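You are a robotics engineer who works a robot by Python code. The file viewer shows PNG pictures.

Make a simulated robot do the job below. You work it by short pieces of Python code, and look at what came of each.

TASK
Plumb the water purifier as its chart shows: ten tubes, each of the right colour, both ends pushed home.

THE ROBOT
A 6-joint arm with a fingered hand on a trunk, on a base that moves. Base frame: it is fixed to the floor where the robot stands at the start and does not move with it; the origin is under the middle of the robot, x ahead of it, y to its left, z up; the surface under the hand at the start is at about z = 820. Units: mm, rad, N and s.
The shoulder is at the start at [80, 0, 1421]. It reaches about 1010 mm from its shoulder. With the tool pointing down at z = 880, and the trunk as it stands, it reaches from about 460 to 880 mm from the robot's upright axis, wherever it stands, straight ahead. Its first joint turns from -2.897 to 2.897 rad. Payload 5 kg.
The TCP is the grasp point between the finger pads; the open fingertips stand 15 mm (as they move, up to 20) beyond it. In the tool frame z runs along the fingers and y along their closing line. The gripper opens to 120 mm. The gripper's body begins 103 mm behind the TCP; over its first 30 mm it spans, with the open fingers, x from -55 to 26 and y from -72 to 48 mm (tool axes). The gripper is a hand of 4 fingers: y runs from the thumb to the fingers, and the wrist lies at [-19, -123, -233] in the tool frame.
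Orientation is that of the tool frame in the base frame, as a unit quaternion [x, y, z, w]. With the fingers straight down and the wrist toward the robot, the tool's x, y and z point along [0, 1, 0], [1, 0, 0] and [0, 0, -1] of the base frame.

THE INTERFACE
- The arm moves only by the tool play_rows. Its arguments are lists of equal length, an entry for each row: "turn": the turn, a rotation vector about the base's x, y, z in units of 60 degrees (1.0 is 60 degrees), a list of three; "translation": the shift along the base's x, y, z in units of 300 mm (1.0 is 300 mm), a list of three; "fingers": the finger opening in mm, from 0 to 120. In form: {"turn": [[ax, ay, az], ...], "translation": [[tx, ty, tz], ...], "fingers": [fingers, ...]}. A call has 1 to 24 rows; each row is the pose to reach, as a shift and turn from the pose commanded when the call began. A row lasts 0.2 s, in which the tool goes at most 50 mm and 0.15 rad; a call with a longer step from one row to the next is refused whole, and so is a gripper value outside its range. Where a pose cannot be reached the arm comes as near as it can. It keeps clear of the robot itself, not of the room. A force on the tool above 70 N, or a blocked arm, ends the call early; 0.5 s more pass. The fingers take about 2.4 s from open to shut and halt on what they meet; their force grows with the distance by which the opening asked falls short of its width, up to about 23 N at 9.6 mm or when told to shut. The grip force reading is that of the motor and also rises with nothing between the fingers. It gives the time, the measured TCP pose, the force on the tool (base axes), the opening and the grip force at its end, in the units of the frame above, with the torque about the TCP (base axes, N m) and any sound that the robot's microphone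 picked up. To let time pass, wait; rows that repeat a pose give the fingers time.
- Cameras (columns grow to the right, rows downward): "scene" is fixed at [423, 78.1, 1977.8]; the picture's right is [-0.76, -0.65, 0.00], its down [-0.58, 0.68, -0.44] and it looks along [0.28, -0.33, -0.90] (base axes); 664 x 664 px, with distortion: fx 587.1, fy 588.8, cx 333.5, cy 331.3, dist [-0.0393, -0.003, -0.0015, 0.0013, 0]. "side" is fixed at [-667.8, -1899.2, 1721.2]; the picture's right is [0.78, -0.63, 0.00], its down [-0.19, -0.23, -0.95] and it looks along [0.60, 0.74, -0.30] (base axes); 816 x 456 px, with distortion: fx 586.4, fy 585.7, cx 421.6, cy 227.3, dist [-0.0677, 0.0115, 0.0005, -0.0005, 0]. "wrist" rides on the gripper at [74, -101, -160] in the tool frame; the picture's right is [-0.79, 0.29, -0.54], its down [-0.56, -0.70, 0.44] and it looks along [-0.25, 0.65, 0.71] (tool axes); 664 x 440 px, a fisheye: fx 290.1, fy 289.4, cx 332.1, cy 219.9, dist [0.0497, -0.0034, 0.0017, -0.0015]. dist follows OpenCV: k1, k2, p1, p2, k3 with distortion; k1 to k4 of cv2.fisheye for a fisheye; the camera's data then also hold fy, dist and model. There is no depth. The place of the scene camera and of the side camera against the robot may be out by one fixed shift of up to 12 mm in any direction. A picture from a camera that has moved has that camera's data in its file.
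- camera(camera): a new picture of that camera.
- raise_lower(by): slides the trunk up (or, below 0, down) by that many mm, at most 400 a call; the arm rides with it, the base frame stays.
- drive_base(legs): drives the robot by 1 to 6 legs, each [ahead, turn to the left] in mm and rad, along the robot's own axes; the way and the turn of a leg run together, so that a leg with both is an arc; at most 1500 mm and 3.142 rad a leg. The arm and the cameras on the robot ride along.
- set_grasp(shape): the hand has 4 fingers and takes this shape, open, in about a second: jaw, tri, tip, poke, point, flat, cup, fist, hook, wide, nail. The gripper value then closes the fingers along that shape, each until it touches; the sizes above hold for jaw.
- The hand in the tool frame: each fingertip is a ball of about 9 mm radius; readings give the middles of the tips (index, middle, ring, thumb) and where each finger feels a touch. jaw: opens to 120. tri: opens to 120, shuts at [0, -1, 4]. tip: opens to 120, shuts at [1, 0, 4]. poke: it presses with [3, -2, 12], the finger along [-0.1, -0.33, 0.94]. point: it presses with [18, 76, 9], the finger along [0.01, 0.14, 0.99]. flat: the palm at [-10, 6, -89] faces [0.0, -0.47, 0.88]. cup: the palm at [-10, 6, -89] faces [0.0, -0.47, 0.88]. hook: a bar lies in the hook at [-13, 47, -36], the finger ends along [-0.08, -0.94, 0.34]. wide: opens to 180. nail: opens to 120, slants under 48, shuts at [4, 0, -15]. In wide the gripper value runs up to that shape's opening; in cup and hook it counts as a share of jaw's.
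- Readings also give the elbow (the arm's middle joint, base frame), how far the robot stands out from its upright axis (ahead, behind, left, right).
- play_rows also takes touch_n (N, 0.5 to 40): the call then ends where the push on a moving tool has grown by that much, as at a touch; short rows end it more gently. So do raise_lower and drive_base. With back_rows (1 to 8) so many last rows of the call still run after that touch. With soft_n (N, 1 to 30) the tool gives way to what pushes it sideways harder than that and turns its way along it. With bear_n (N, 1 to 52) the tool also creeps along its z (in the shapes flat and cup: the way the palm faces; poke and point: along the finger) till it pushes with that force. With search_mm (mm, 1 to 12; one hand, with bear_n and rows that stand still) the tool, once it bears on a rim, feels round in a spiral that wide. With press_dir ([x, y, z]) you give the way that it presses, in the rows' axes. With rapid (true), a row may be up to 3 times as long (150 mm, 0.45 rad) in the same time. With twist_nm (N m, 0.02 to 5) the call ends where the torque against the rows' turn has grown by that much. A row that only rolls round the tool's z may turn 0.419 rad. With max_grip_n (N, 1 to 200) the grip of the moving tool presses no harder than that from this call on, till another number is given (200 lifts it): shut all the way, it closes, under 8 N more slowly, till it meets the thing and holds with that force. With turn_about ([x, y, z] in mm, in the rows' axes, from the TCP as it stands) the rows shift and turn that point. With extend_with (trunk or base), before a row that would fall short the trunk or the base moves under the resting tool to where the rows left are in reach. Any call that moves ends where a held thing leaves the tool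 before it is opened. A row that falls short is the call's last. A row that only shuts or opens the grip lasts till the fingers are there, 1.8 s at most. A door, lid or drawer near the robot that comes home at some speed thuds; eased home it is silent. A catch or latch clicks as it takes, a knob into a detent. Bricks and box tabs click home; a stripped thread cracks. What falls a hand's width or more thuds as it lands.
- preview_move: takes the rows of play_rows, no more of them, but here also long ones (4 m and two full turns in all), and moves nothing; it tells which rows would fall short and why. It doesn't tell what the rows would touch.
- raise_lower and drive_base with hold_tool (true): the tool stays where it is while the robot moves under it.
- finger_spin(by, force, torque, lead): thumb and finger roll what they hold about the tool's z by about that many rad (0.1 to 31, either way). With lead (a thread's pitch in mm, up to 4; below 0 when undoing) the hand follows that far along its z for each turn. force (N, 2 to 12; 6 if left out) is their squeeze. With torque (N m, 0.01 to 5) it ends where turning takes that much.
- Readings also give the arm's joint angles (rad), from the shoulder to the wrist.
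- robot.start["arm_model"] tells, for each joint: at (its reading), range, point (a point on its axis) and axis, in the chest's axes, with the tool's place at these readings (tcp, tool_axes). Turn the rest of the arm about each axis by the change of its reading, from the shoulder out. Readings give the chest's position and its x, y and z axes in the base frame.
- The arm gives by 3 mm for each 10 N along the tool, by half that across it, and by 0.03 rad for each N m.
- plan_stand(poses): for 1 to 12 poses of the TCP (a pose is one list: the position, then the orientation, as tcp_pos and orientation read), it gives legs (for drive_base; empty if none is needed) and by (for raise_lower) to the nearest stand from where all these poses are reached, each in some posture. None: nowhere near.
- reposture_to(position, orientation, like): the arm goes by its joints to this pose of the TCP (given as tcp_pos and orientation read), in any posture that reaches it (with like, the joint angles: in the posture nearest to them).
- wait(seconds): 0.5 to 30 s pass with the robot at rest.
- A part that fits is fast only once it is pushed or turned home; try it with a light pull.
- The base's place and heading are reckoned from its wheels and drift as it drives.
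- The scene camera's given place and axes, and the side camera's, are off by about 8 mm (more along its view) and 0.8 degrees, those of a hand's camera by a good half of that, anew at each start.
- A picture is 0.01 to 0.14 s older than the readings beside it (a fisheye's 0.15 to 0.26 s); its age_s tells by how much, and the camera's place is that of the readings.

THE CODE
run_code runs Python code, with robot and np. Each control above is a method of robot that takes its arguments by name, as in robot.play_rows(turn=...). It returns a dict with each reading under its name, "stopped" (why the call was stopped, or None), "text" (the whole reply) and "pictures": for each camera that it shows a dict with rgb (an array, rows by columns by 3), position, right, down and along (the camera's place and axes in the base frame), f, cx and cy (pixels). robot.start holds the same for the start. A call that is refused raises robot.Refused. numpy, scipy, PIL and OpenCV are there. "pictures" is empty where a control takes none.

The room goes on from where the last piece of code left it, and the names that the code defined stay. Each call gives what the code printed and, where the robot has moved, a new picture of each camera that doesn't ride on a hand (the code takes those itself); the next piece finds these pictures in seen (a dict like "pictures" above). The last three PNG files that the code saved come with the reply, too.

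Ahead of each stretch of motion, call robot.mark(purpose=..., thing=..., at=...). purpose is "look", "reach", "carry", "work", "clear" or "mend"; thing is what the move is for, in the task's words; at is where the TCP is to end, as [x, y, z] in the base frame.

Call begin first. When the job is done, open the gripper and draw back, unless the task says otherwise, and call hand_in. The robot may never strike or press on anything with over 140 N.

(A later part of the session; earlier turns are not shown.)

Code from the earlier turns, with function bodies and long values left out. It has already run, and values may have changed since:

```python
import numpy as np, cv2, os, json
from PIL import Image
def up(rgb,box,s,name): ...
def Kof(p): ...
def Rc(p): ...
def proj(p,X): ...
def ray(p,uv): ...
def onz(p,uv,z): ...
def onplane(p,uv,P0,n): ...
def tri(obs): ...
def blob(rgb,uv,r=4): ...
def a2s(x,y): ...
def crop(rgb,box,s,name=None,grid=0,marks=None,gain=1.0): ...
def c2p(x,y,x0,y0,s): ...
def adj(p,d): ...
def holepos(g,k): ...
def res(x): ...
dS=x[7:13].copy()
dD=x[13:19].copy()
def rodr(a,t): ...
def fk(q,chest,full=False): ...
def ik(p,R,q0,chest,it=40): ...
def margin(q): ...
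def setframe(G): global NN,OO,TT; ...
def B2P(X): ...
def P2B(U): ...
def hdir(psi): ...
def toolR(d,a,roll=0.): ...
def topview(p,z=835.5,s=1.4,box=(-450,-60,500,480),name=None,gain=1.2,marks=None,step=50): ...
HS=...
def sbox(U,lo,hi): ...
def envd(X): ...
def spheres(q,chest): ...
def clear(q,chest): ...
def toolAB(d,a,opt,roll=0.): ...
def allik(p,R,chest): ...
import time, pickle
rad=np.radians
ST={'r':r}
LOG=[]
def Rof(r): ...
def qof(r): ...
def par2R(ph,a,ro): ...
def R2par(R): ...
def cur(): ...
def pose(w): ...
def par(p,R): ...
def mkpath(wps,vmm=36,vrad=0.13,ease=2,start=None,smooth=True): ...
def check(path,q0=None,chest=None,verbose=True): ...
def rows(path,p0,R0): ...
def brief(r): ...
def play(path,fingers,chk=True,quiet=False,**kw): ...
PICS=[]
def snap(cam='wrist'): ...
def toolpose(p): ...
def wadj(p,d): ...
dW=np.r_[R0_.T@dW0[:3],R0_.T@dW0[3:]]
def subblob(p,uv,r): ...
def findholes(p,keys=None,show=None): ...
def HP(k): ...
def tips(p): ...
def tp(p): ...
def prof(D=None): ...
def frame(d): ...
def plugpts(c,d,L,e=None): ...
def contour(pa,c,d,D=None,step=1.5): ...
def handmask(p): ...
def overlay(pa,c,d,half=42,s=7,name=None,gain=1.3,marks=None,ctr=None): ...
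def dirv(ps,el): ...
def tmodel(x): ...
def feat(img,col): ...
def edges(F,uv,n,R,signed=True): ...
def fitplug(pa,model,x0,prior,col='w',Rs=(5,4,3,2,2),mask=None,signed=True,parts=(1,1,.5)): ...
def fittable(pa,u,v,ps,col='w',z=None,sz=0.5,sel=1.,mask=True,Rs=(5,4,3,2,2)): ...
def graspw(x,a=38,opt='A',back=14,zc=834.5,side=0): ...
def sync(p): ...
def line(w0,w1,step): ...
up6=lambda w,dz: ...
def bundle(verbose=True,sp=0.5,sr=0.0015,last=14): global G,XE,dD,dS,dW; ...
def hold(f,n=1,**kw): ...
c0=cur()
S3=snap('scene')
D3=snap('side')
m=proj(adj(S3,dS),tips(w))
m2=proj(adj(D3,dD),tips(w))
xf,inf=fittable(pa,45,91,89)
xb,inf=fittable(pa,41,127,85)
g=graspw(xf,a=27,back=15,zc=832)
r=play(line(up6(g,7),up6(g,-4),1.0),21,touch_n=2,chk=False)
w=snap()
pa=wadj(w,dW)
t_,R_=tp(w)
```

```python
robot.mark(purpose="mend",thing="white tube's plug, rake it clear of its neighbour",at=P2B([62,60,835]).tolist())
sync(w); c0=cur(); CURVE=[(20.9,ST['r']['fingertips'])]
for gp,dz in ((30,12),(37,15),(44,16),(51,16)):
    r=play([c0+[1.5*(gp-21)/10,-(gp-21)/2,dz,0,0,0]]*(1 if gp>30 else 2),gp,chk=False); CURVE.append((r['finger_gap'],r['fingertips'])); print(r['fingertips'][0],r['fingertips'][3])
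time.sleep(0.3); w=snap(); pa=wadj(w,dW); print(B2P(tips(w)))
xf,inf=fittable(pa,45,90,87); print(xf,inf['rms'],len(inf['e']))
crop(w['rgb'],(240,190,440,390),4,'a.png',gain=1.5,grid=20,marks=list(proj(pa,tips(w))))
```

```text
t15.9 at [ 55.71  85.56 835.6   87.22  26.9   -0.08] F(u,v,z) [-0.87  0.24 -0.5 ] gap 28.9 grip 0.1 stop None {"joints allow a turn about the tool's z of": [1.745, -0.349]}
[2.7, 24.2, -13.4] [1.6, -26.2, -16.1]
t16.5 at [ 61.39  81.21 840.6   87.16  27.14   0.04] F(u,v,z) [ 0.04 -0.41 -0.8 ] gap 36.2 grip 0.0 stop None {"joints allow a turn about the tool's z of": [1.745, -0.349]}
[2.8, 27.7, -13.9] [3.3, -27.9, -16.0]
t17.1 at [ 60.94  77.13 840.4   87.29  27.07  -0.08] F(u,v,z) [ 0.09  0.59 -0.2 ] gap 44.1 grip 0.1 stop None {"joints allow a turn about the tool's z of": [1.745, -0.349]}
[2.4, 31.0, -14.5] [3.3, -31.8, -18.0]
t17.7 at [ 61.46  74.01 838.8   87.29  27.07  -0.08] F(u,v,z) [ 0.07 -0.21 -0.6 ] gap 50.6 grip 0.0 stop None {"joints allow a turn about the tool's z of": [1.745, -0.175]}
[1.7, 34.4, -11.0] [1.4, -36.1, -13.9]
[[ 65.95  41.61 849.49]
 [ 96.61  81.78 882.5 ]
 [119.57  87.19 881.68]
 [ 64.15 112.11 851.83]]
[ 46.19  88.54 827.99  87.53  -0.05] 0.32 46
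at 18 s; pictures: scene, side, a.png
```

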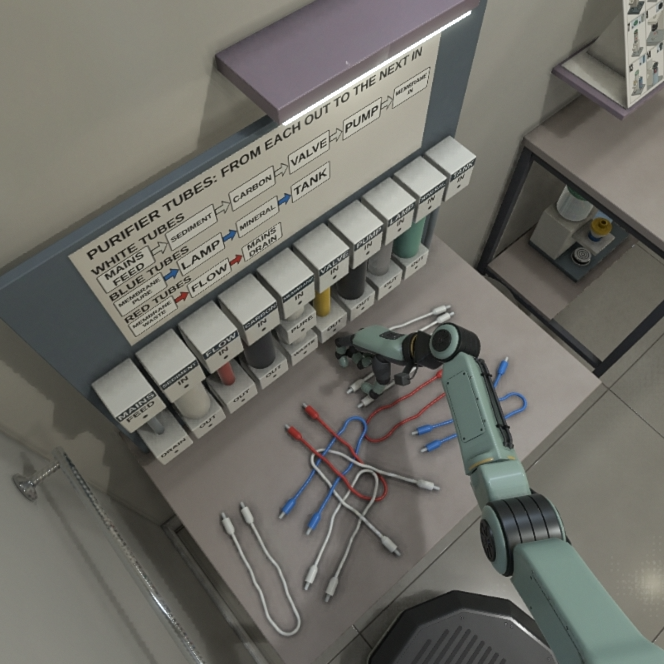

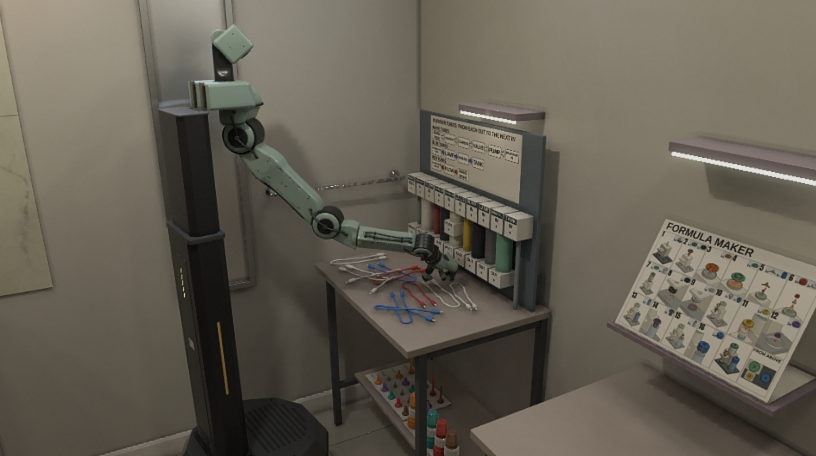

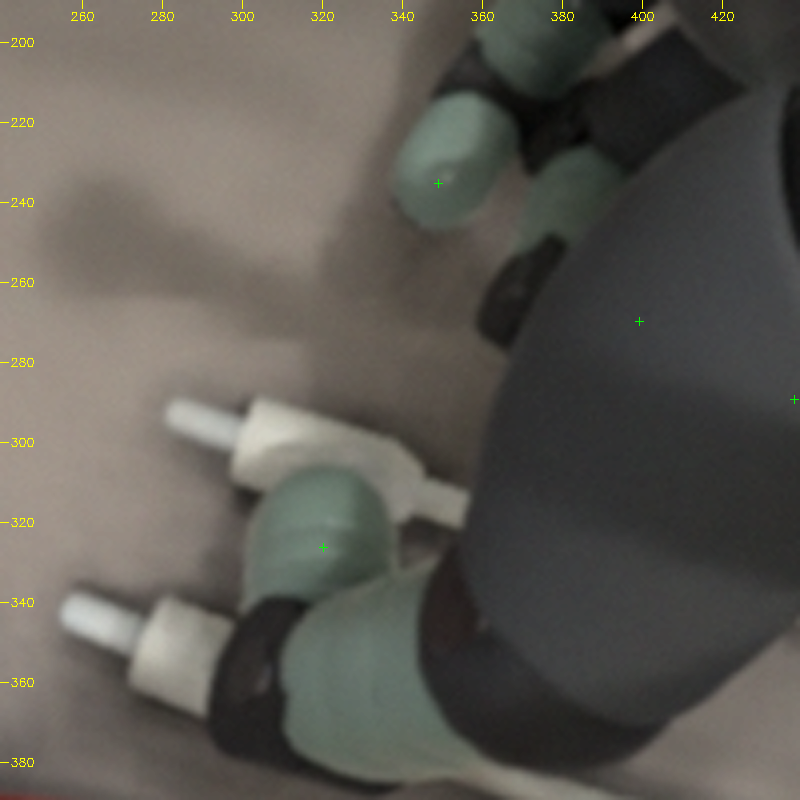

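```python
p4=PICS[4]; pa4=wadj(p4,dW); Sa3=adj(S3,dS); t_,R_=tp(p4); print(p4['r']['finger_gap'])
for n,uvw,uvs in (('idx tip',(344.5,246),(183,370)),('idx DIP',(358,221),(135,295)),('idx PIP',(384,182),(135,165)),('th tip',(327,305.5),(315,510)),('th IP',(322,342),(390,585)),('mid DIP',(372,262),(305,350))):
    X,e=tri([(pa4,np.array(uvw,float)),(Sa3,c2p(*uvs,335,325,9))]); print(n,R_.T@(X-t_),e)
findholes(w); topview(pa,z=825,s=5,box=(-20,60,160,220),name='a.png',step=20)
xb,inf=fittable(pa,41,128,85); print(xb,inf['rms'],len(inf['e']))
```

```text
26.9
idx tip [  3.77  21.82 -13.81] [array([-0.1,  0.1]), array([ 0., -0.])]
idx DIP [  2.34  43.61 -16.68] [array([-1.7,  1.2]), array([ 0.1, -0.7])]
idx PIP [  6.68  61.21 -43.59] [array([-3.1,  1.6]), array([ 0.5, -1.1])]
th tip [  3.48 -23.96 -17.71] [array([ 0.4, -0.7]), array([0.1, 0.2])]
th IP [ -0.42 -46.19 -18.44] [array([-0.4,  1. ]), array([-0.1, -0.3])]
mid DIP [ -6.46   5.87 -35.96] [array([ 0.2, -0.2]), array([-0. ,  0.1])]
[ 42.32 126.67 828.    87.39   0.  ] 0.16 35
at 18 s; pictures: a.png
```

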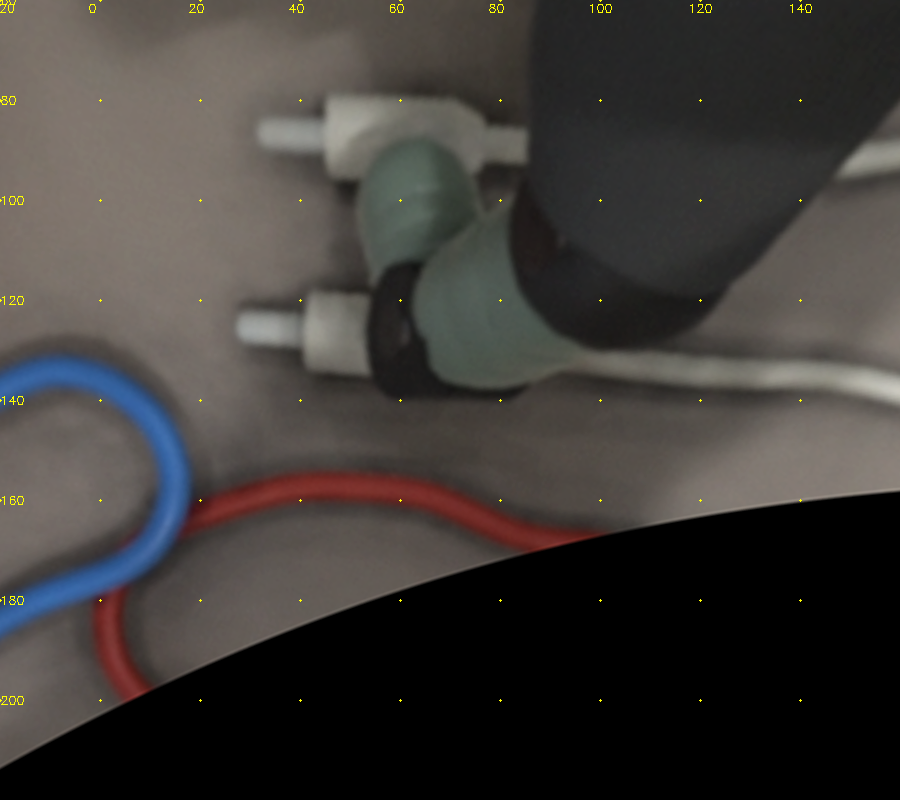

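```python
PIN=np.array([1.0,-0.7,4.2])
HS[14]=[0,-30,-20,12]; HS[16]=[2,32,-20,11]; HS[15]=[4,45,-50,13]
g=graspw([46.0,88.8,828,87.3],a=36,back=15,zc=831.8); print(g)
robot.mark(purpose="mend",thing="white tube's plug, light fingertip pinch",at=P2B(g[:3]).tolist())
sync(w)
r=play(mkpath([up6(g,27)],vmm=15,ease=1),51,chk=False)
r=robot.set_grasp(shape='tip'); ST['r']=r
r=hold(24,1)
r=play(mkpath([up6(g,4)],vmm=10,ease=1),24,chk=False)
r=play(line(up6(g,4),up6(g,-6),1.0),24,touch_n=4,chk=False)
print(r['fingertips'])
time.sleep(0.3); w=snap(); pa=wadj(w,dW); print(B2P(tips(w)))
def touches(p):
    t_,R_=tp(p); return [None if c is None else B2P(t_+R_@np.array(c)).round(1) for c in p['r'].get('touch',[])]
print(touches(w))
xf,inf=fittable(pa,46,89,87); print(xf,inf['rms'],len(inf['e']))
overlay(pa,*tmodel(xf),name='a.png',marks=list(proj(pa,tips(w))))
```

```text
[ 64.29  88.96 834.61  87.3   36.     0.  ]
t18.7 at [ 63.73  88.83 862.    87.01  36.01   0.09] F(u,v,z) [ 0.3  -1.26  0.7 ] gap 50.6 grip 0.1 stop None {"joints allow a turn about the tool's z of": [1.745, -0.175]}
t22.1 at [ 64.81  87.35 861.3   87.12  36.02   0.22] F(u,v,z) [ 0.45 -0.38  0.4 ] gap 22.8 grip 0.0 stop None {'mean force': [0.01, -0.25, 0.05], "joints allow a turn about the tool's z of": [1.745, -0.175]}
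t23.4 at [ 63.36  89.7  838.    87.18  35.7   -0.17] F(u,v,z) [ 0.28 -0.75  0.1 ] gap 23.9 grip 0.2 stop None {"joints allow a turn about the tool's z of": [1.745, -0.175]}
t25.3 at [ 65.78  89.01 836.    87.18  36.21  -0.12] F(u,v,z) [ 0.08 -0.11  1.6 ] gap 24.8 grip 0.1 stop stopped in row 7: the force on the tool changed by as much as was asked; the commanded pose now lies on the row's line, as far along as the tool got {'touch': [None, None, None, [-6.8, -25.2, 13.7]], "joints allow a turn about the tool's z of": [1.745, 0.0], 'stopped in row 7': "the force on the tool changed by as much as was asked; the commanded pose now lies on the row's line, as far along as the tool got"}
[[0.4, 20.7, 5.6], [-11.1, -3.4, -55.5], [-32.9, -8.4, -64.9], [0.1, -22.1, 3.5]]
[[ 63.    68.55 830.58]
 [107.25  94.85 872.96]
 [130.13 100.91 867.63]
 [ 62.49 111.38 831.98]]
[None, None, None, array([ 61.9, 114.4, 819.7])]
[ 46.6   89.48 828.    86.59  -0.03] 0.39 53
at 25 s; pictures: scene, side, a.png
```

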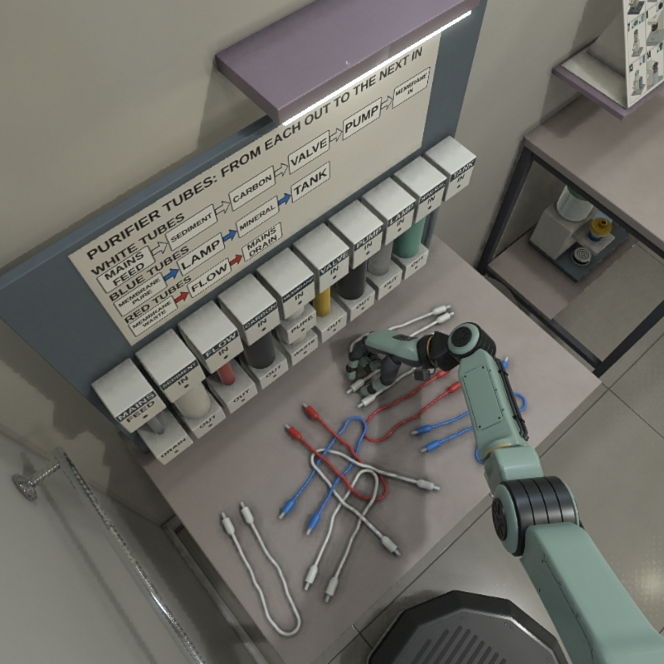

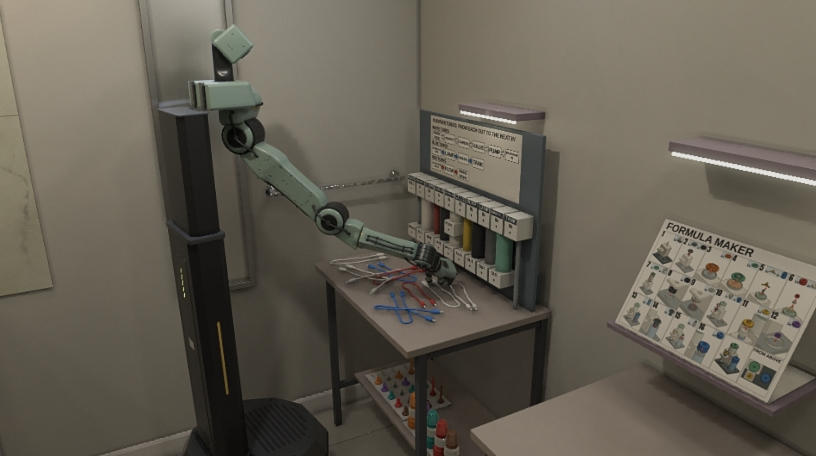

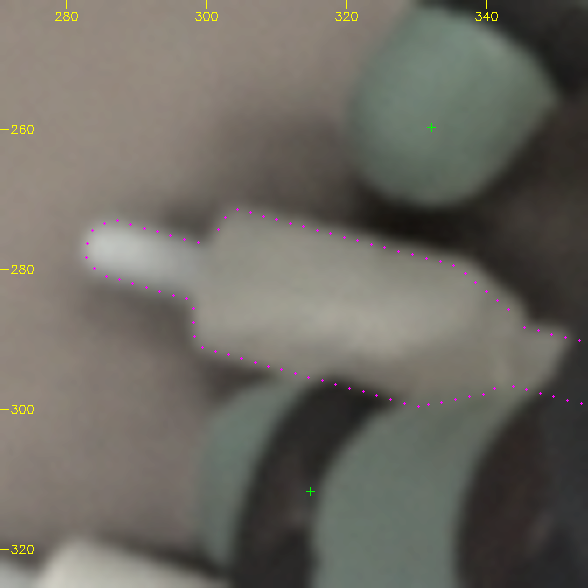

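```python
r=hold(24,5,bear_n=6,press_dir=[0,0,-1]); print(r['fingertips'][0],r['fingertips'][3])
w=snap(); print(B2P(tips(w))[[0,3]],touches(w))
r=hold(0,1,max_grip_n=6); print(r['fingertips'][0],r['fingertips'][3])
time.sleep(0.3); w=snap(); pa=wadj(w,dW); print(B2P(tips(w))[[0,3]],touches(w))
xf,inf=fittable(pa,46,89,87,sel=3); print(xf,inf['rms'],len(inf['e']))
overlay(pa,*tmodel(xf),name='a.png',marks=list(proj(pa,tips(w))))
```

```text
t26.4 at [ 66.52  89.2  835.8   87.23  36.2    0.03] F(u,v,z) [0.11 0.08 5.2 ] gap 25.7 grip 0.0 stop None {'mean force': [-0.17, -0.07, 4.8], 'touch': [None, None, None, [-5.7, -24.6, 13.0]], "joints allow a turn about the tool's z of": [1.745, 0.0]}
[0.4, 20.7, 5.6] [0.6, -22.6, 3.6]
[[ 61.84  67.9  830.34]
 [ 60.83 111.2  831.98]] [None, None, None, array([ 60.3, 113.2, 820.7])]
t27.7 at [ 65.86  88.9  835.1   87.18  36.21  -0.12] F(u,v,z) [0.94 1.47 4.  ] gap 9.2 grip 5.9 stop None {'mean force': [-1.38, -0.18, 5.35], 'touch': [[0.3, 5.5, 7.3], None, None, [-2.4, -12.8, 10.2]], "joints allow a turn about the tool's z of": [1.745, 0.0]}
[1.1, 13.0, 5.0] [1.8, -15.5, 4.2]
[[ 61.88  76.33 830.51]
 [ 60.46 104.8  831.47]] [array([ 60.8,  83.8, 828.2]), None, None, array([ 60.4, 102.1, 824.2])]
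[ 45.71  90.76 827.99  87.2   -0.32] 0.32 43
at 28 s; pictures: scene, side, a.png
```

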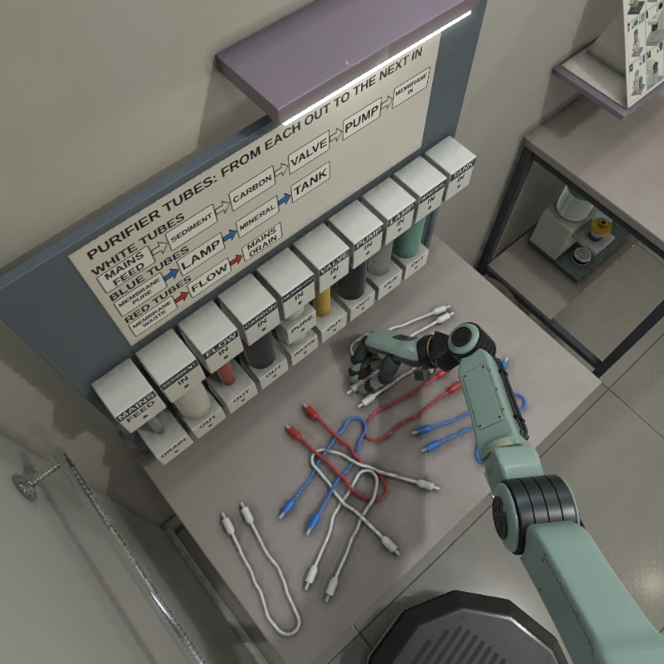

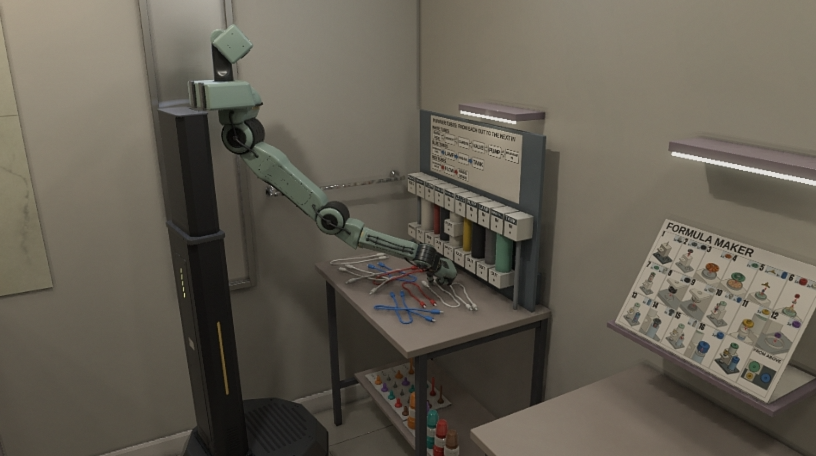

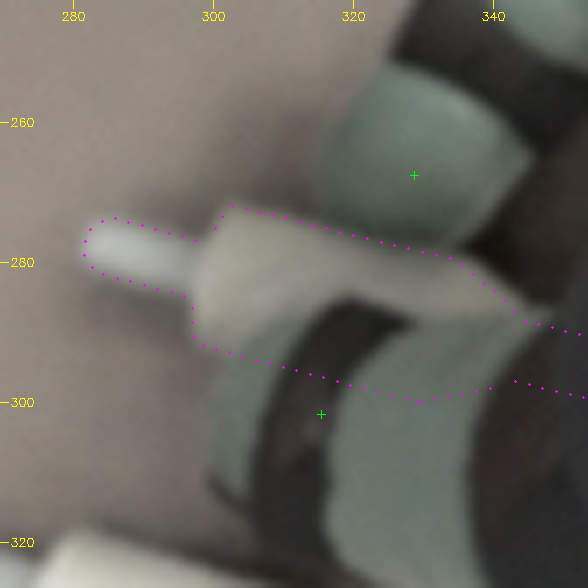

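```python
def cur():
    if ST.get('cmd') is not None: return ST['cmd'].copy()
    r=ST['r']; return np.r_[B2P(r['tcp_pos']),R2par(Rof(r))]
def sync(p): ST['cmd']=par(*tp(p))
def play(path,fingers,chk=True,quiet=False,**kw):
    path=np.array(path,float)
    if chk:
        ok,_=check(path,verbose=not quiet)
        if not ok: raise RuntimeError('path check failed')
    f=np.full(len(path),float(fingers)) if np.isscalar(fingers) else np.array(fingers,float)
    p0,R0=pose(cur())
    nc=int(np.ceil(len(path)/24))
    for idx in np.array_split(np.arange(len(path)),nc):
        tr,tu=rows(path[idx],p0,R0)
        r=robot.play_rows(turn=tu,translation=tr,fingers=f[idx].tolist(),**kw); ST['r']=r; ST['f']=f[idx][-1]
        LOG.append({k:v for k,v in r.items() if k!='pictures'})
        if r['stopped'] or 'bear_n' in kw or 'soft_n' in kw:
            ST['cmd']=None; break
        p0,R0=pose(path[idx][-1]); ST['cmd']=path[idx][-1].copy()
    brief(r); return r
def brief(r):
    F=np.array(r['wrist_force']); f=lambda F:np.array([F@TT,-F@NN,F[2]]).round(1)
    ex={k:v for k,v in r.items() if k not in ('stopped','text','time','tcp_pos','orientation','wrist_force','ft_torque','finger_gap','grasp_force','shape','fingertips','joint angles','elbow','trunk travel left (down, up)','robot x, y, heading','stands out','chest position','chest axes','pictures','mean force','touch') and not k.startswith('stopped in') and not k.startswith('joints allow')}
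    t=r.get('touch')
    print(f"t{r['time']} at {np.r_[B2P(r['tcp_pos']),R2par(Rof(r))].round(1)} F {f(F)}"+(f" mean {f(np.array(r['mean force']))}" if 'mean force' in r else '')+f" gap {r['finger_gap']} grip {r['grasp_force']} tips {r['fingertips'][0]} {r['fingertips'][3]}"+(f" touch {t}" if t else '')+(f" STOP {r['stopped'][:110]}" if r['stopped'] else '')+(f" {ex}" if ex else ''))
robot.mark(purpose="carry",thing="white tube's first end to PUMP OUT",at=(HP('PUMP_B')-40*NN).tolist())
sync(w); ST['cmd'][2]-=1.2; c0=cur()
r=play([up6(c0,d) for d in (3,8,16,25,32,36)],0,chk=False)
time.sleep(0.3); w=snap(); pa=wadj(w,dW); print(B2P(tips(w))[[0,3]],touches(w))
# held plug: params in tool frame: along-axis offset, lateral, vertical, pitch(a), yaw
def hmodel(p,opt='A'):
    t,R=tp(p); T=np.array(p['r']['fingertips']); m=(T[0]+T[3])/2; sg=1 if opt=='A' else -1
    def f(x):
        a=rad(x[3]); d=np.array([sg*np.cos(a),0,np.sin(a)]); dn=np.array([-sg*np.sin(a),0,np.cos(a)]); y=np.array([0,1.,0])
        dd=d*np.cos(rad(x[4]))+y*np.sin(rad(x[4]))
        return t+R@(m+x[1]*y+x[2]*dn+x[0]*dd),R@dd
    return f
def fitheld(p,x0,col='w',opt='A',sd=(3,0.7,1.5,8,4),signed=False,Rs=(5,4,3,2,2)):
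    pa=wadj(p,dW); f=hmodel(p,opt); x0=np.array(x0,float)
    x,inf=fitplug(pa,f,x0,lambda x:2*(x-x0)/np.array(sd),col=col,mask=handmask(p),signed=signed,Rs=Rs,parts=(1,1,.2))
    return x,inf,f(x)
xh,inf,(c,d)=fitheld(w,[15.5,0,3.5,36,0],signed=True); print(xh,inf['rms'],inf['sd'],len(inf['e']))
overlay(pa,c,d,name='a.png',marks=list(proj(pa,tips(w))))
```

```text
t29.4 at [ 64.1  88.7 860.6  87.3  36.2  -0.1] F [-0.1  0.9  0.4] gap 0.0 grip 0.6 tips [2.8, 8.1, 4.9] [0.2, -9.8, 4.1] STOP stopped in row 6: the held thing left the tool; the commanded pose is now the measured one
[[ 58.46  81.82 858.12]
 [ 60.21  99.82 857.16]] []
code15:31: RuntimeWarning: invalid value encountered in scalar divide
  return x,dict(L=L,n=n,part=part,tgt=tgt,e=e,wt=wt,rms=round(float(np.sqrt((wt*np.minimum(e*e,4)).sum()/wt.sum())),2),sd=np.sqrt(np.diag(np.linalg.pinv(sol.jac.T@sol.jac))))
[15.5  0.   3.5 36.   0. ] nan [1.5  0.35 0.75 4.   2.  ] 49
at 29 s; pictures: scene, side, a.png
```

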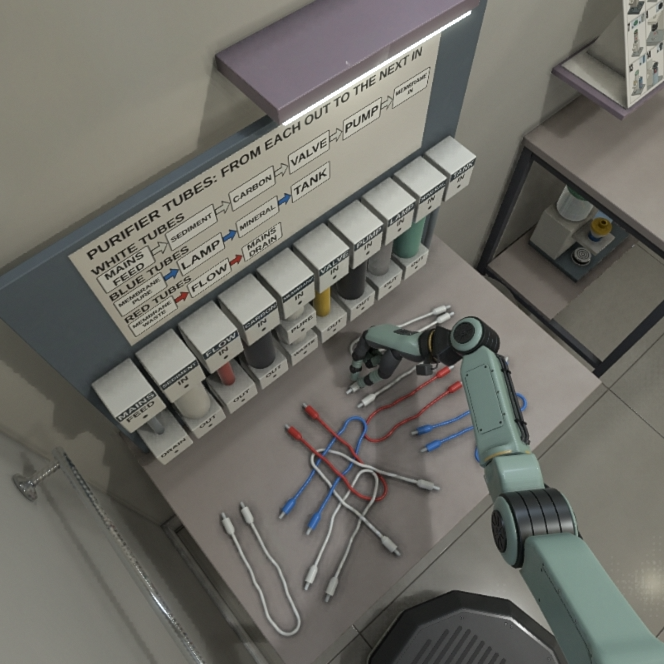

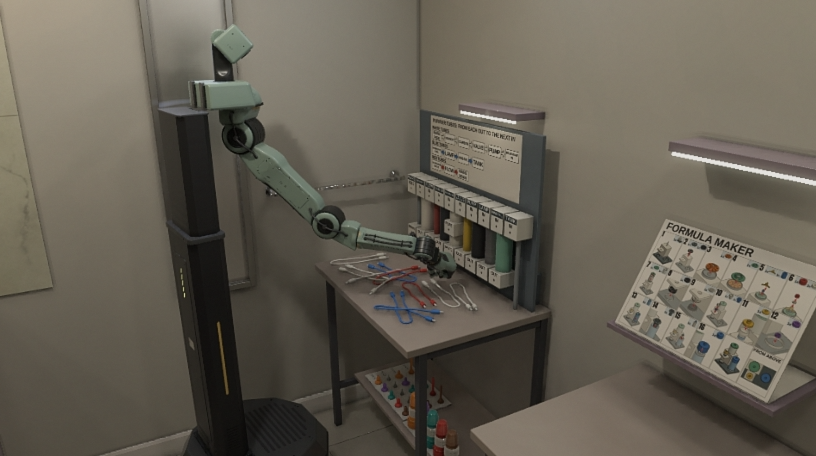

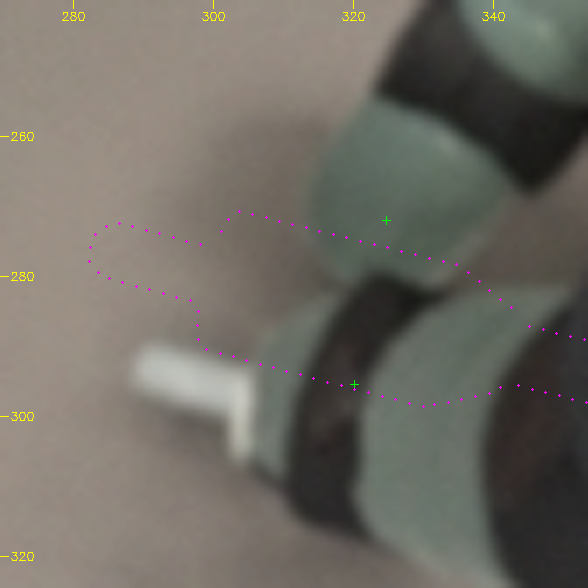

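```python
findholes(w)
xf,inf=fittable(pa,46,90,87); print(xf,inf['rms'],len(inf['e']))
xb,inf=fittable(pa,42,127,86); print(xb,inf['rms'],len(inf['e']))
print(r['text'])
S4=snap('scene')
Image.fromarray(np.hstack([topview(adj(S4,dS),z=826,s=3,box=(0,0,340,220),step=20),])).save('a.png')
topview(pa,z=828,s=5,box=(-20,60,160,180),name='b.png',step=20)
```

```text
[ 44.25  89.48 827.99  85.72  -0.04] 0.43 36
[ 41.93 127.25 828.03  85.61  -0.05] 0.36 99
time: 29.4
tcp_pos: [666.1, -307.0, 860.6]
orientation: [0.738, 0.6, 0.242, -0.195]
wrist_force: [-0.9, 0.2, 0.4]
ft_torque: [0.0, -0.01, 0.0]
finger_gap: 0.0
grasp_force: 0.6
shape: tip
fingertips: [[2.8, 8.1, 4.9], [-10.8, -4.9, -56.6], [-32.6, -9.0, -64.9], [0.2, -9.8, 4.1]]
joint angles: [0.784, 0.658, 0.0, 0.778, 0.874, -1.232, -0.579]
elbow: [276.9, -200.8, 1124.2]
joints allow a turn about the tool's z of: [1.745, -0.175]
trunk travel left (down, up): [-700.0, 140.0]
robot x, y, heading: [5.1, -2.0, 0.003]
stands out: [710.0, 296.0, 338.0, 493.0]
chest position: [-0.1, -2.1, 1421.2]
chest axes: [[1.0, 0.0, -0.0003], [0.0, 1.0, 0.0003], [0.0003, -0.0003, 1.0]]
stopped in row 6: the held thing left the tool; the commanded pose is now the measured one
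at 29 s; pictures: a.png, b.png
```

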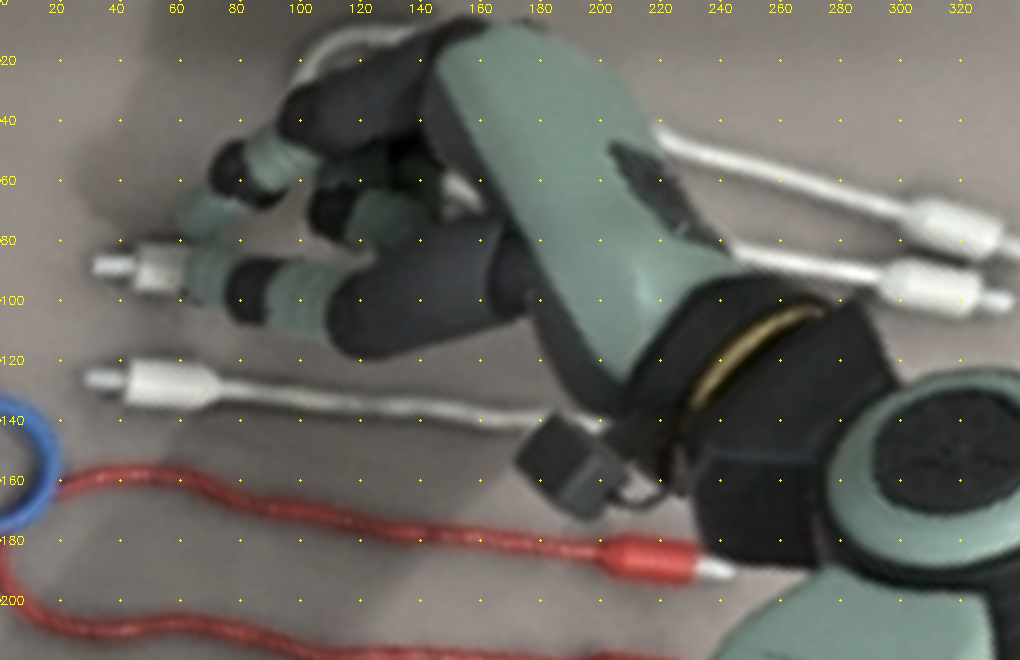

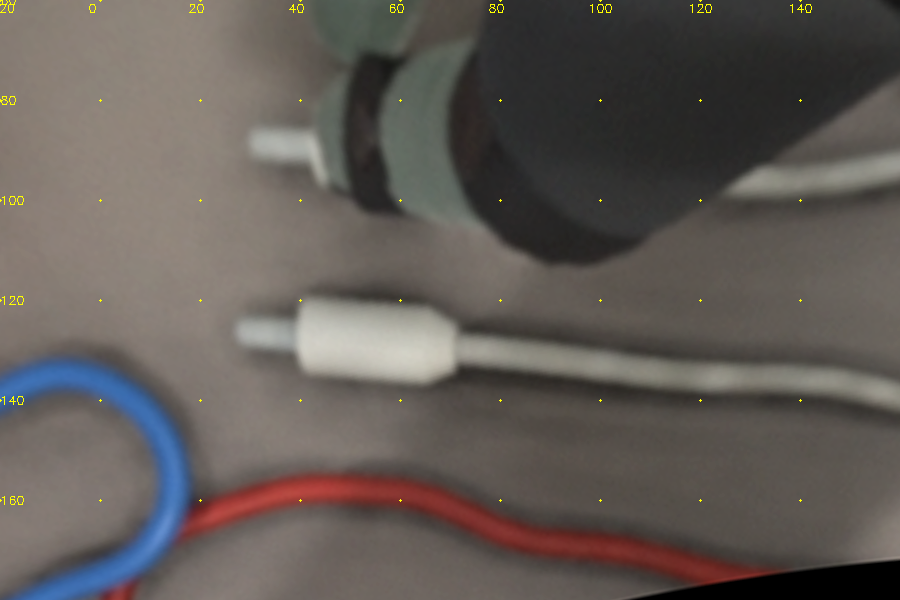

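```python
g=graspw([44.8,89.5,828,86.3],a=30,back=15,zc=833.3); print(g)
robot.mark(purpose="mend",thing="white tube's twin plug, push aside for the nail pinch",at=P2B(g[:3]).tolist())
sync(w)
pth=mkpath([up6(g,20),g],vmm=7,ease=1)
r=play(pth,24,chk=False,max_grip_n=200)
y_=par2R(*g[3:])[:,1]; sh=lambda w_,vec:np.r_[B2P(P2B(w_[:3])+vec),w_[3:]]
r=play([sh(g,-y_*s) for s in (2,5,8,11,13.5,13.5)],[28,34,40,46,51,51],chk=False)
g2=graspw([44.8,89.5,828,86.3],a=27,back=15,zc=858); g2[1]+=8
r=play(mkpath([up6(cur(),14),g2],vmm=12,ease=1),51,chk=False)
r=robot.set_grasp(shape='nail'); ST['r']=r
PIN=np.array([3.5,-0.9,-15.1])
HS[14]=[0,-42,-18,12]; HS[16]=[3,40,-17,11]; HS[15]=[5,58,-44,13]
g=graspw([44.8,89.5,828,86.3],a=27,back=17,zc=850)
r=play(np.r_[mkpath([g],vmm=5,ease=1),[g]*5],22,chk=False)
time.sleep(0.3); w=snap(); pa=wadj(w,dW); print(B2P(tips(w))[[0,3]])
xf,inf=fittable(pa,45,89.5,86); print(xf,inf['rms'],len(inf['e']))
topview(pa,z=828,s=5,box=(-20,40,160,190),name='b.png',step=20)
```

```text
[ 62.77  89.96 836.44  86.3   30.     0.  ]
t30.8 at [ 64.4  89.8 837.1  86.3  29.6   0.1] F [-0.5 -0.2  0.3] gap 23.2 grip 0.1 tips [0.1, 20.8, 4.7] [-0.1, -21.9, 1.8]
t32.5 at [ 64.5 102.7 837.4  86.3  29.6   0.1] F [-0.3 -0.2 -0.2] gap 48.5 grip 0.0 tips [-0.5, 34.4, 5.3] [0.6, -35.4, 2.6] touch [None, None, None, [-4.6, -44.5, 5.7]]
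t33.8 at [ 64.8  97.7 864.3  86.1  26.6  -0. ] F [ 0.1 -0.6  0.2] gap 49.6 grip 0.0 tips [-0.5, 34.4, 5.3] [0.2, -35.7, 2.3]
t37.3 at [ 60.4  89.4 837.   86.1  26.6  -0. ] F [ 0.2 -0.1 -0.2] mean [-0.   0.   0.2] gap 22.6 grip 0.1 tips [3.4, 19.5, -15.4] [2.7, -22.2, -16.6]
[[ 64.05  70.12 851.9 ]
 [ 62.46 111.81 852.47]]
[ 43.79  88.73 827.99  86.23  -0.06] 0.28 41
at 37 s; pictures: scene, side, b.png
```

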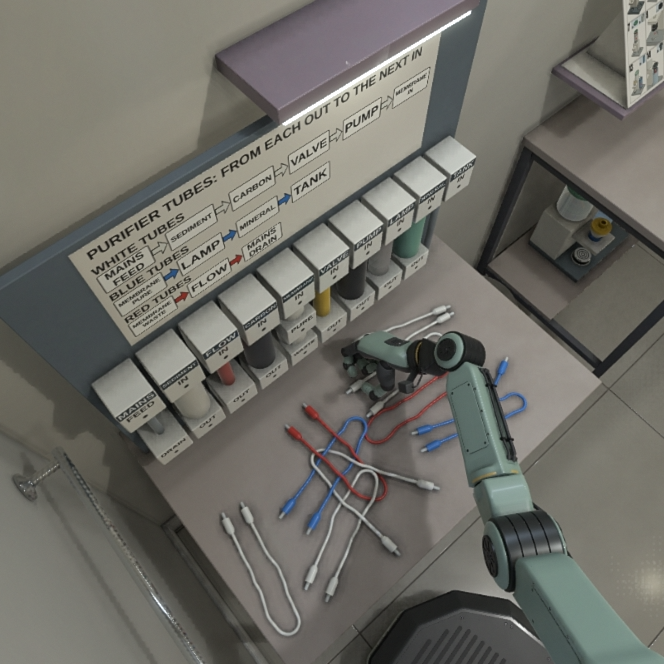

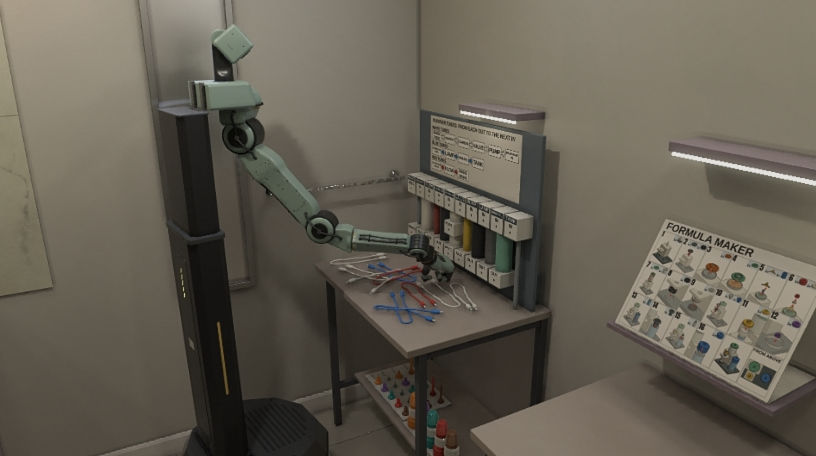

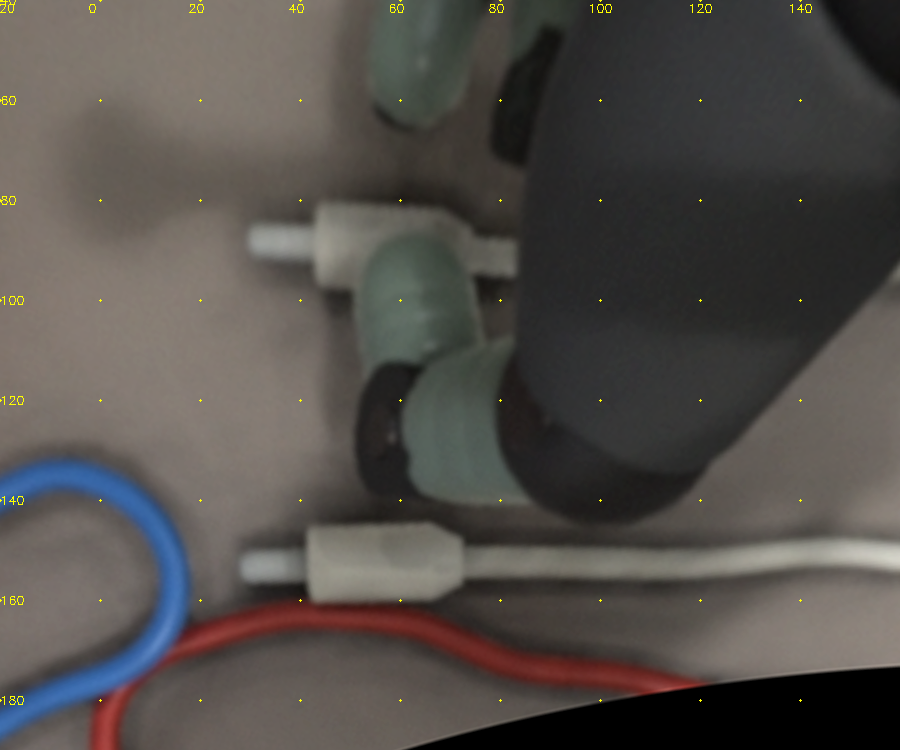

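```python
robot.mark(purpose="reach",thing="white tube for PUMP OUT, first end",at=P2B([58,89,815]).tolist())
c0=cur(); g=c0+[-2.0,-1.0,-852.2+830,0,0,0]
r=play(mkpath([up6(g,4)],vmm=9,ease=1),22,chk=False)
r=play(line(up6(g,4),up6(g,-5),1.0),22,touch_n=3,chk=False)
r=hold(22,3,bear_n=3,press_dir=[0,0,-1])
w=snap(); print(B2P(tips(w))[[0,3]],touches(w))
r=hold(0,2,bear_n=3,press_dir=[0,0,-1],max_grip_n=5)
time.sleep(0.3); w=snap(); pa=wadj(w,dW); print(B2P(tips(w))[[0,3]],touches(w))
xf,inf=fittable(pa,44,89,86,sel=6,sz=2); print(xf,inf['rms'],len(inf['e']))
overlay(pa,*tmodel(xf),name='a.png',marks=list(proj(pa,tips(w))))
```

```text
t38.4 at [ 57.6  86.1 819.7  86.2  26.7  -0. ] F [ 0.7  0.6 -0.5] gap 22.4 grip 0.1 tips [4.0, 20.6, -15.7] [3.1, -20.8, -17.0]
t40.3 at [ 57.5  88.2 814.8  86.1  26.6  -0. ] F [-0.6 -0.5  2.1] gap 22.6 grip 0.0 tips [4.0, 20.6, -15.7] [2.8, -21.0, -15.6] touch [None, None, None, [-2.9, -19.1, -6.9]] STOP stopped in row 7: the force on the tool changed by as much as was asked; the commanded pose now lies on the ro
t41.4 at [ 57.6  88.5 814.3  86.1  26.6   0.1] F [ 0.3 -0.9  3. ] mean [-0.  -0.6  2.7] gap 22.3 grip 0.1 tips [4.0, 20.6, -15.7] [2.9, -20.9, -16.8] touch [None, None, None, [-2.8, -21.7, -6.6]]
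[[ 62.24  67.03 829.53]
 [ 61.02 108.54 829.87]] [None, None, None, array([ 61.5, 109.3, 818.2])]
t42.7 at [ 57.3  86.9 815.2  86.2  26.6  -0.1] F [-0.1  1.   0.7] mean [0.2 0.1 1.6] gap 10.6 grip 2.9 tips [5.0, 13.1, -15.5] [2.9, -17.1, -16.3] touch [[4.0, 5.0, -13.9], None, None, [1.8, -11.1, -13.8]]
[[ 59.55  75.48 830.22]
 [ 59.88 105.76 829.9 ]] [array([ 59.2,  83.6, 828.3]), None, None, array([ 60.1,  99.8, 827.2])]
[ 43.27  90.21 828.02  87.53  -0.52] 0.29 36
at 43 s; pictures: scene, side, a.png
```

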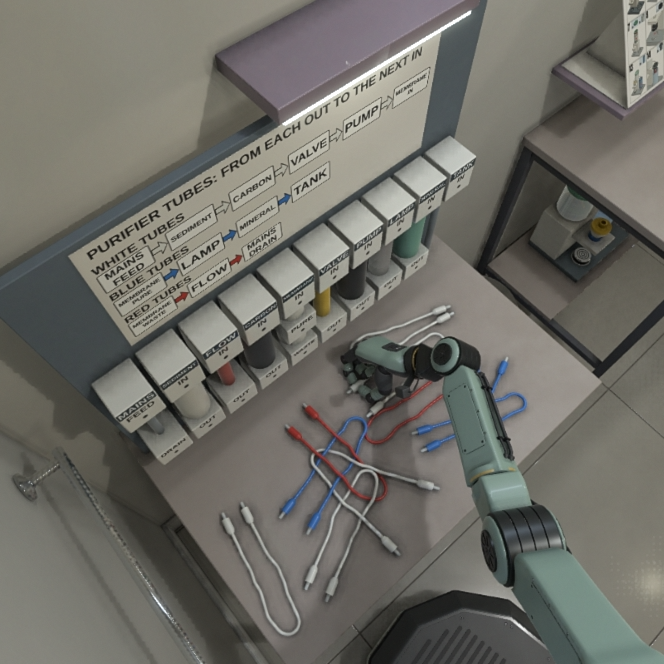

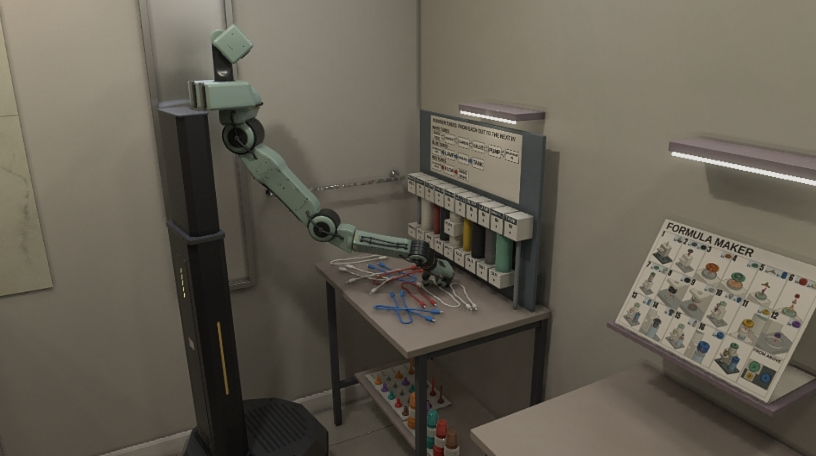

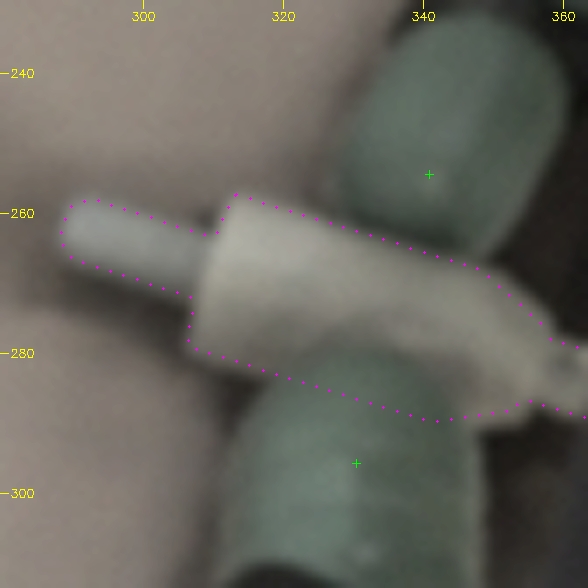

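```python
robot.mark(purpose="carry",thing="white tube's first end to PUMP OUT",at=(HP('PUMP_B')-40*NN).tolist())
sync(w); c0=cur()
r=play([up6(c0,d) for d in (5,13,21,29,35)],0,chk=False)
time.sleep(0.3); w=snap(); pa=wadj(w,dW); print(B2P(tips(w))[[0,3]],touches(w))
xh,inf,(c,d)=fitheld(w,[16.5,0,3,27,0],signed=True); print(xh,inf['rms'],inf['sd'],len(inf['e']))
overlay(pa,c,d,name='a.png',marks=list(proj(pa,tips(w))))
```

```text
t44.2 at [ 58.   87.  847.7  86.1  26.6  -0. ] F [ 0.2 -0.5 -0.1] gap 10.0 grip 3.3 tips [5.0, 13.1, -15.5] [2.9, -17.1, -16.3] touch [[4.4, 5.4, -13.7], None, None, [3.6, -9.2, -14.9]]
[[ 60.73  75.28 862.46]
 [ 60.99 105.56 862.07]] [array([ 59.9,  82.9, 860.5]), None, None, array([ 60.2,  97.6, 861.2])]
[16.53  0.12  2.56 25.27  0.41] 0.6 [0.29 0.3  0.53 2.52 1.55] 76
at 44 s; pictures: scene, side, a.png
```

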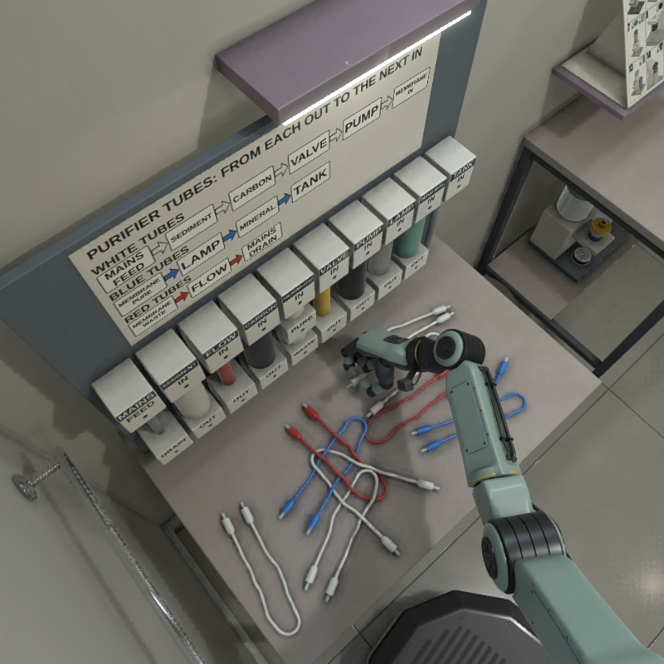

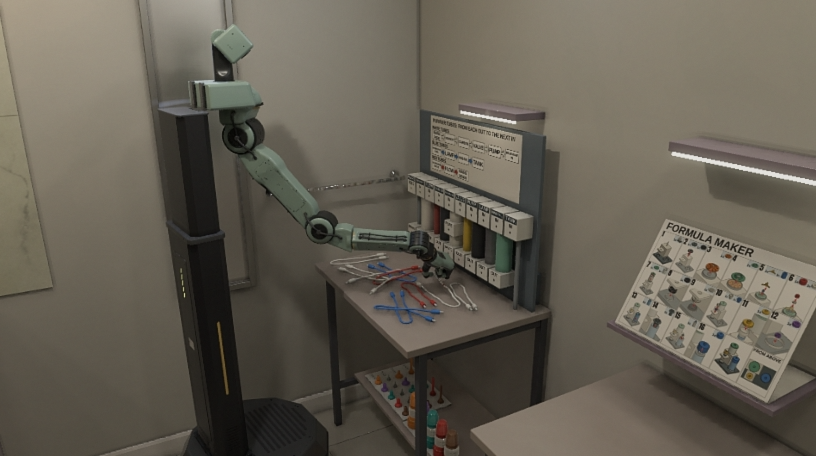

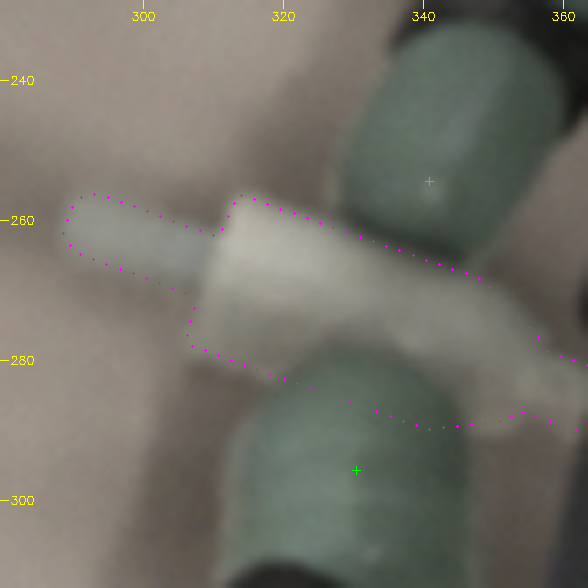

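```python
r=hold(0,2,max_grip_n=12)
time.sleep(0.3); w=snap(); pa=wadj(w,dW); print(B2P(tips(w))[[0,3]],touches(w))
xh,inf,(c,d)=fitheld(w,[16.5,0,2.5,25,0],signed=False); print(xh,inf['rms'],inf['sd'],len(inf['e']))
overlay(pa,c,d,name='a.png',marks=list(proj(pa,tips(w))))
```

```text
t45.1 at [ 58.2  87.2 847.7  86.1  26.6  -0. ] F [0.8 0.2 0.1] mean [-0.4 -0.3  0.2] gap 8.9 grip 5.4 tips [4.6, 11.9, -15.4] [2.9, -17.1, -16.3] touch [[4.4, 5.1, -15.2], None, None, [2.4, -9.0, -15.8]]
[[ 60.93  76.41 862.07]
 [ 60.96 105.48 861.96]] [array([ 60.6,  83.2, 861.8]), None, None, array([ 61.7,  97.4, 861.3])]
[16.56 -0.    2.39 25.53 -0.77] 0.65 [0.3  0.31 0.58 2.54 1.54] 70
at 45 s; pictures: scene, side, a.png
```

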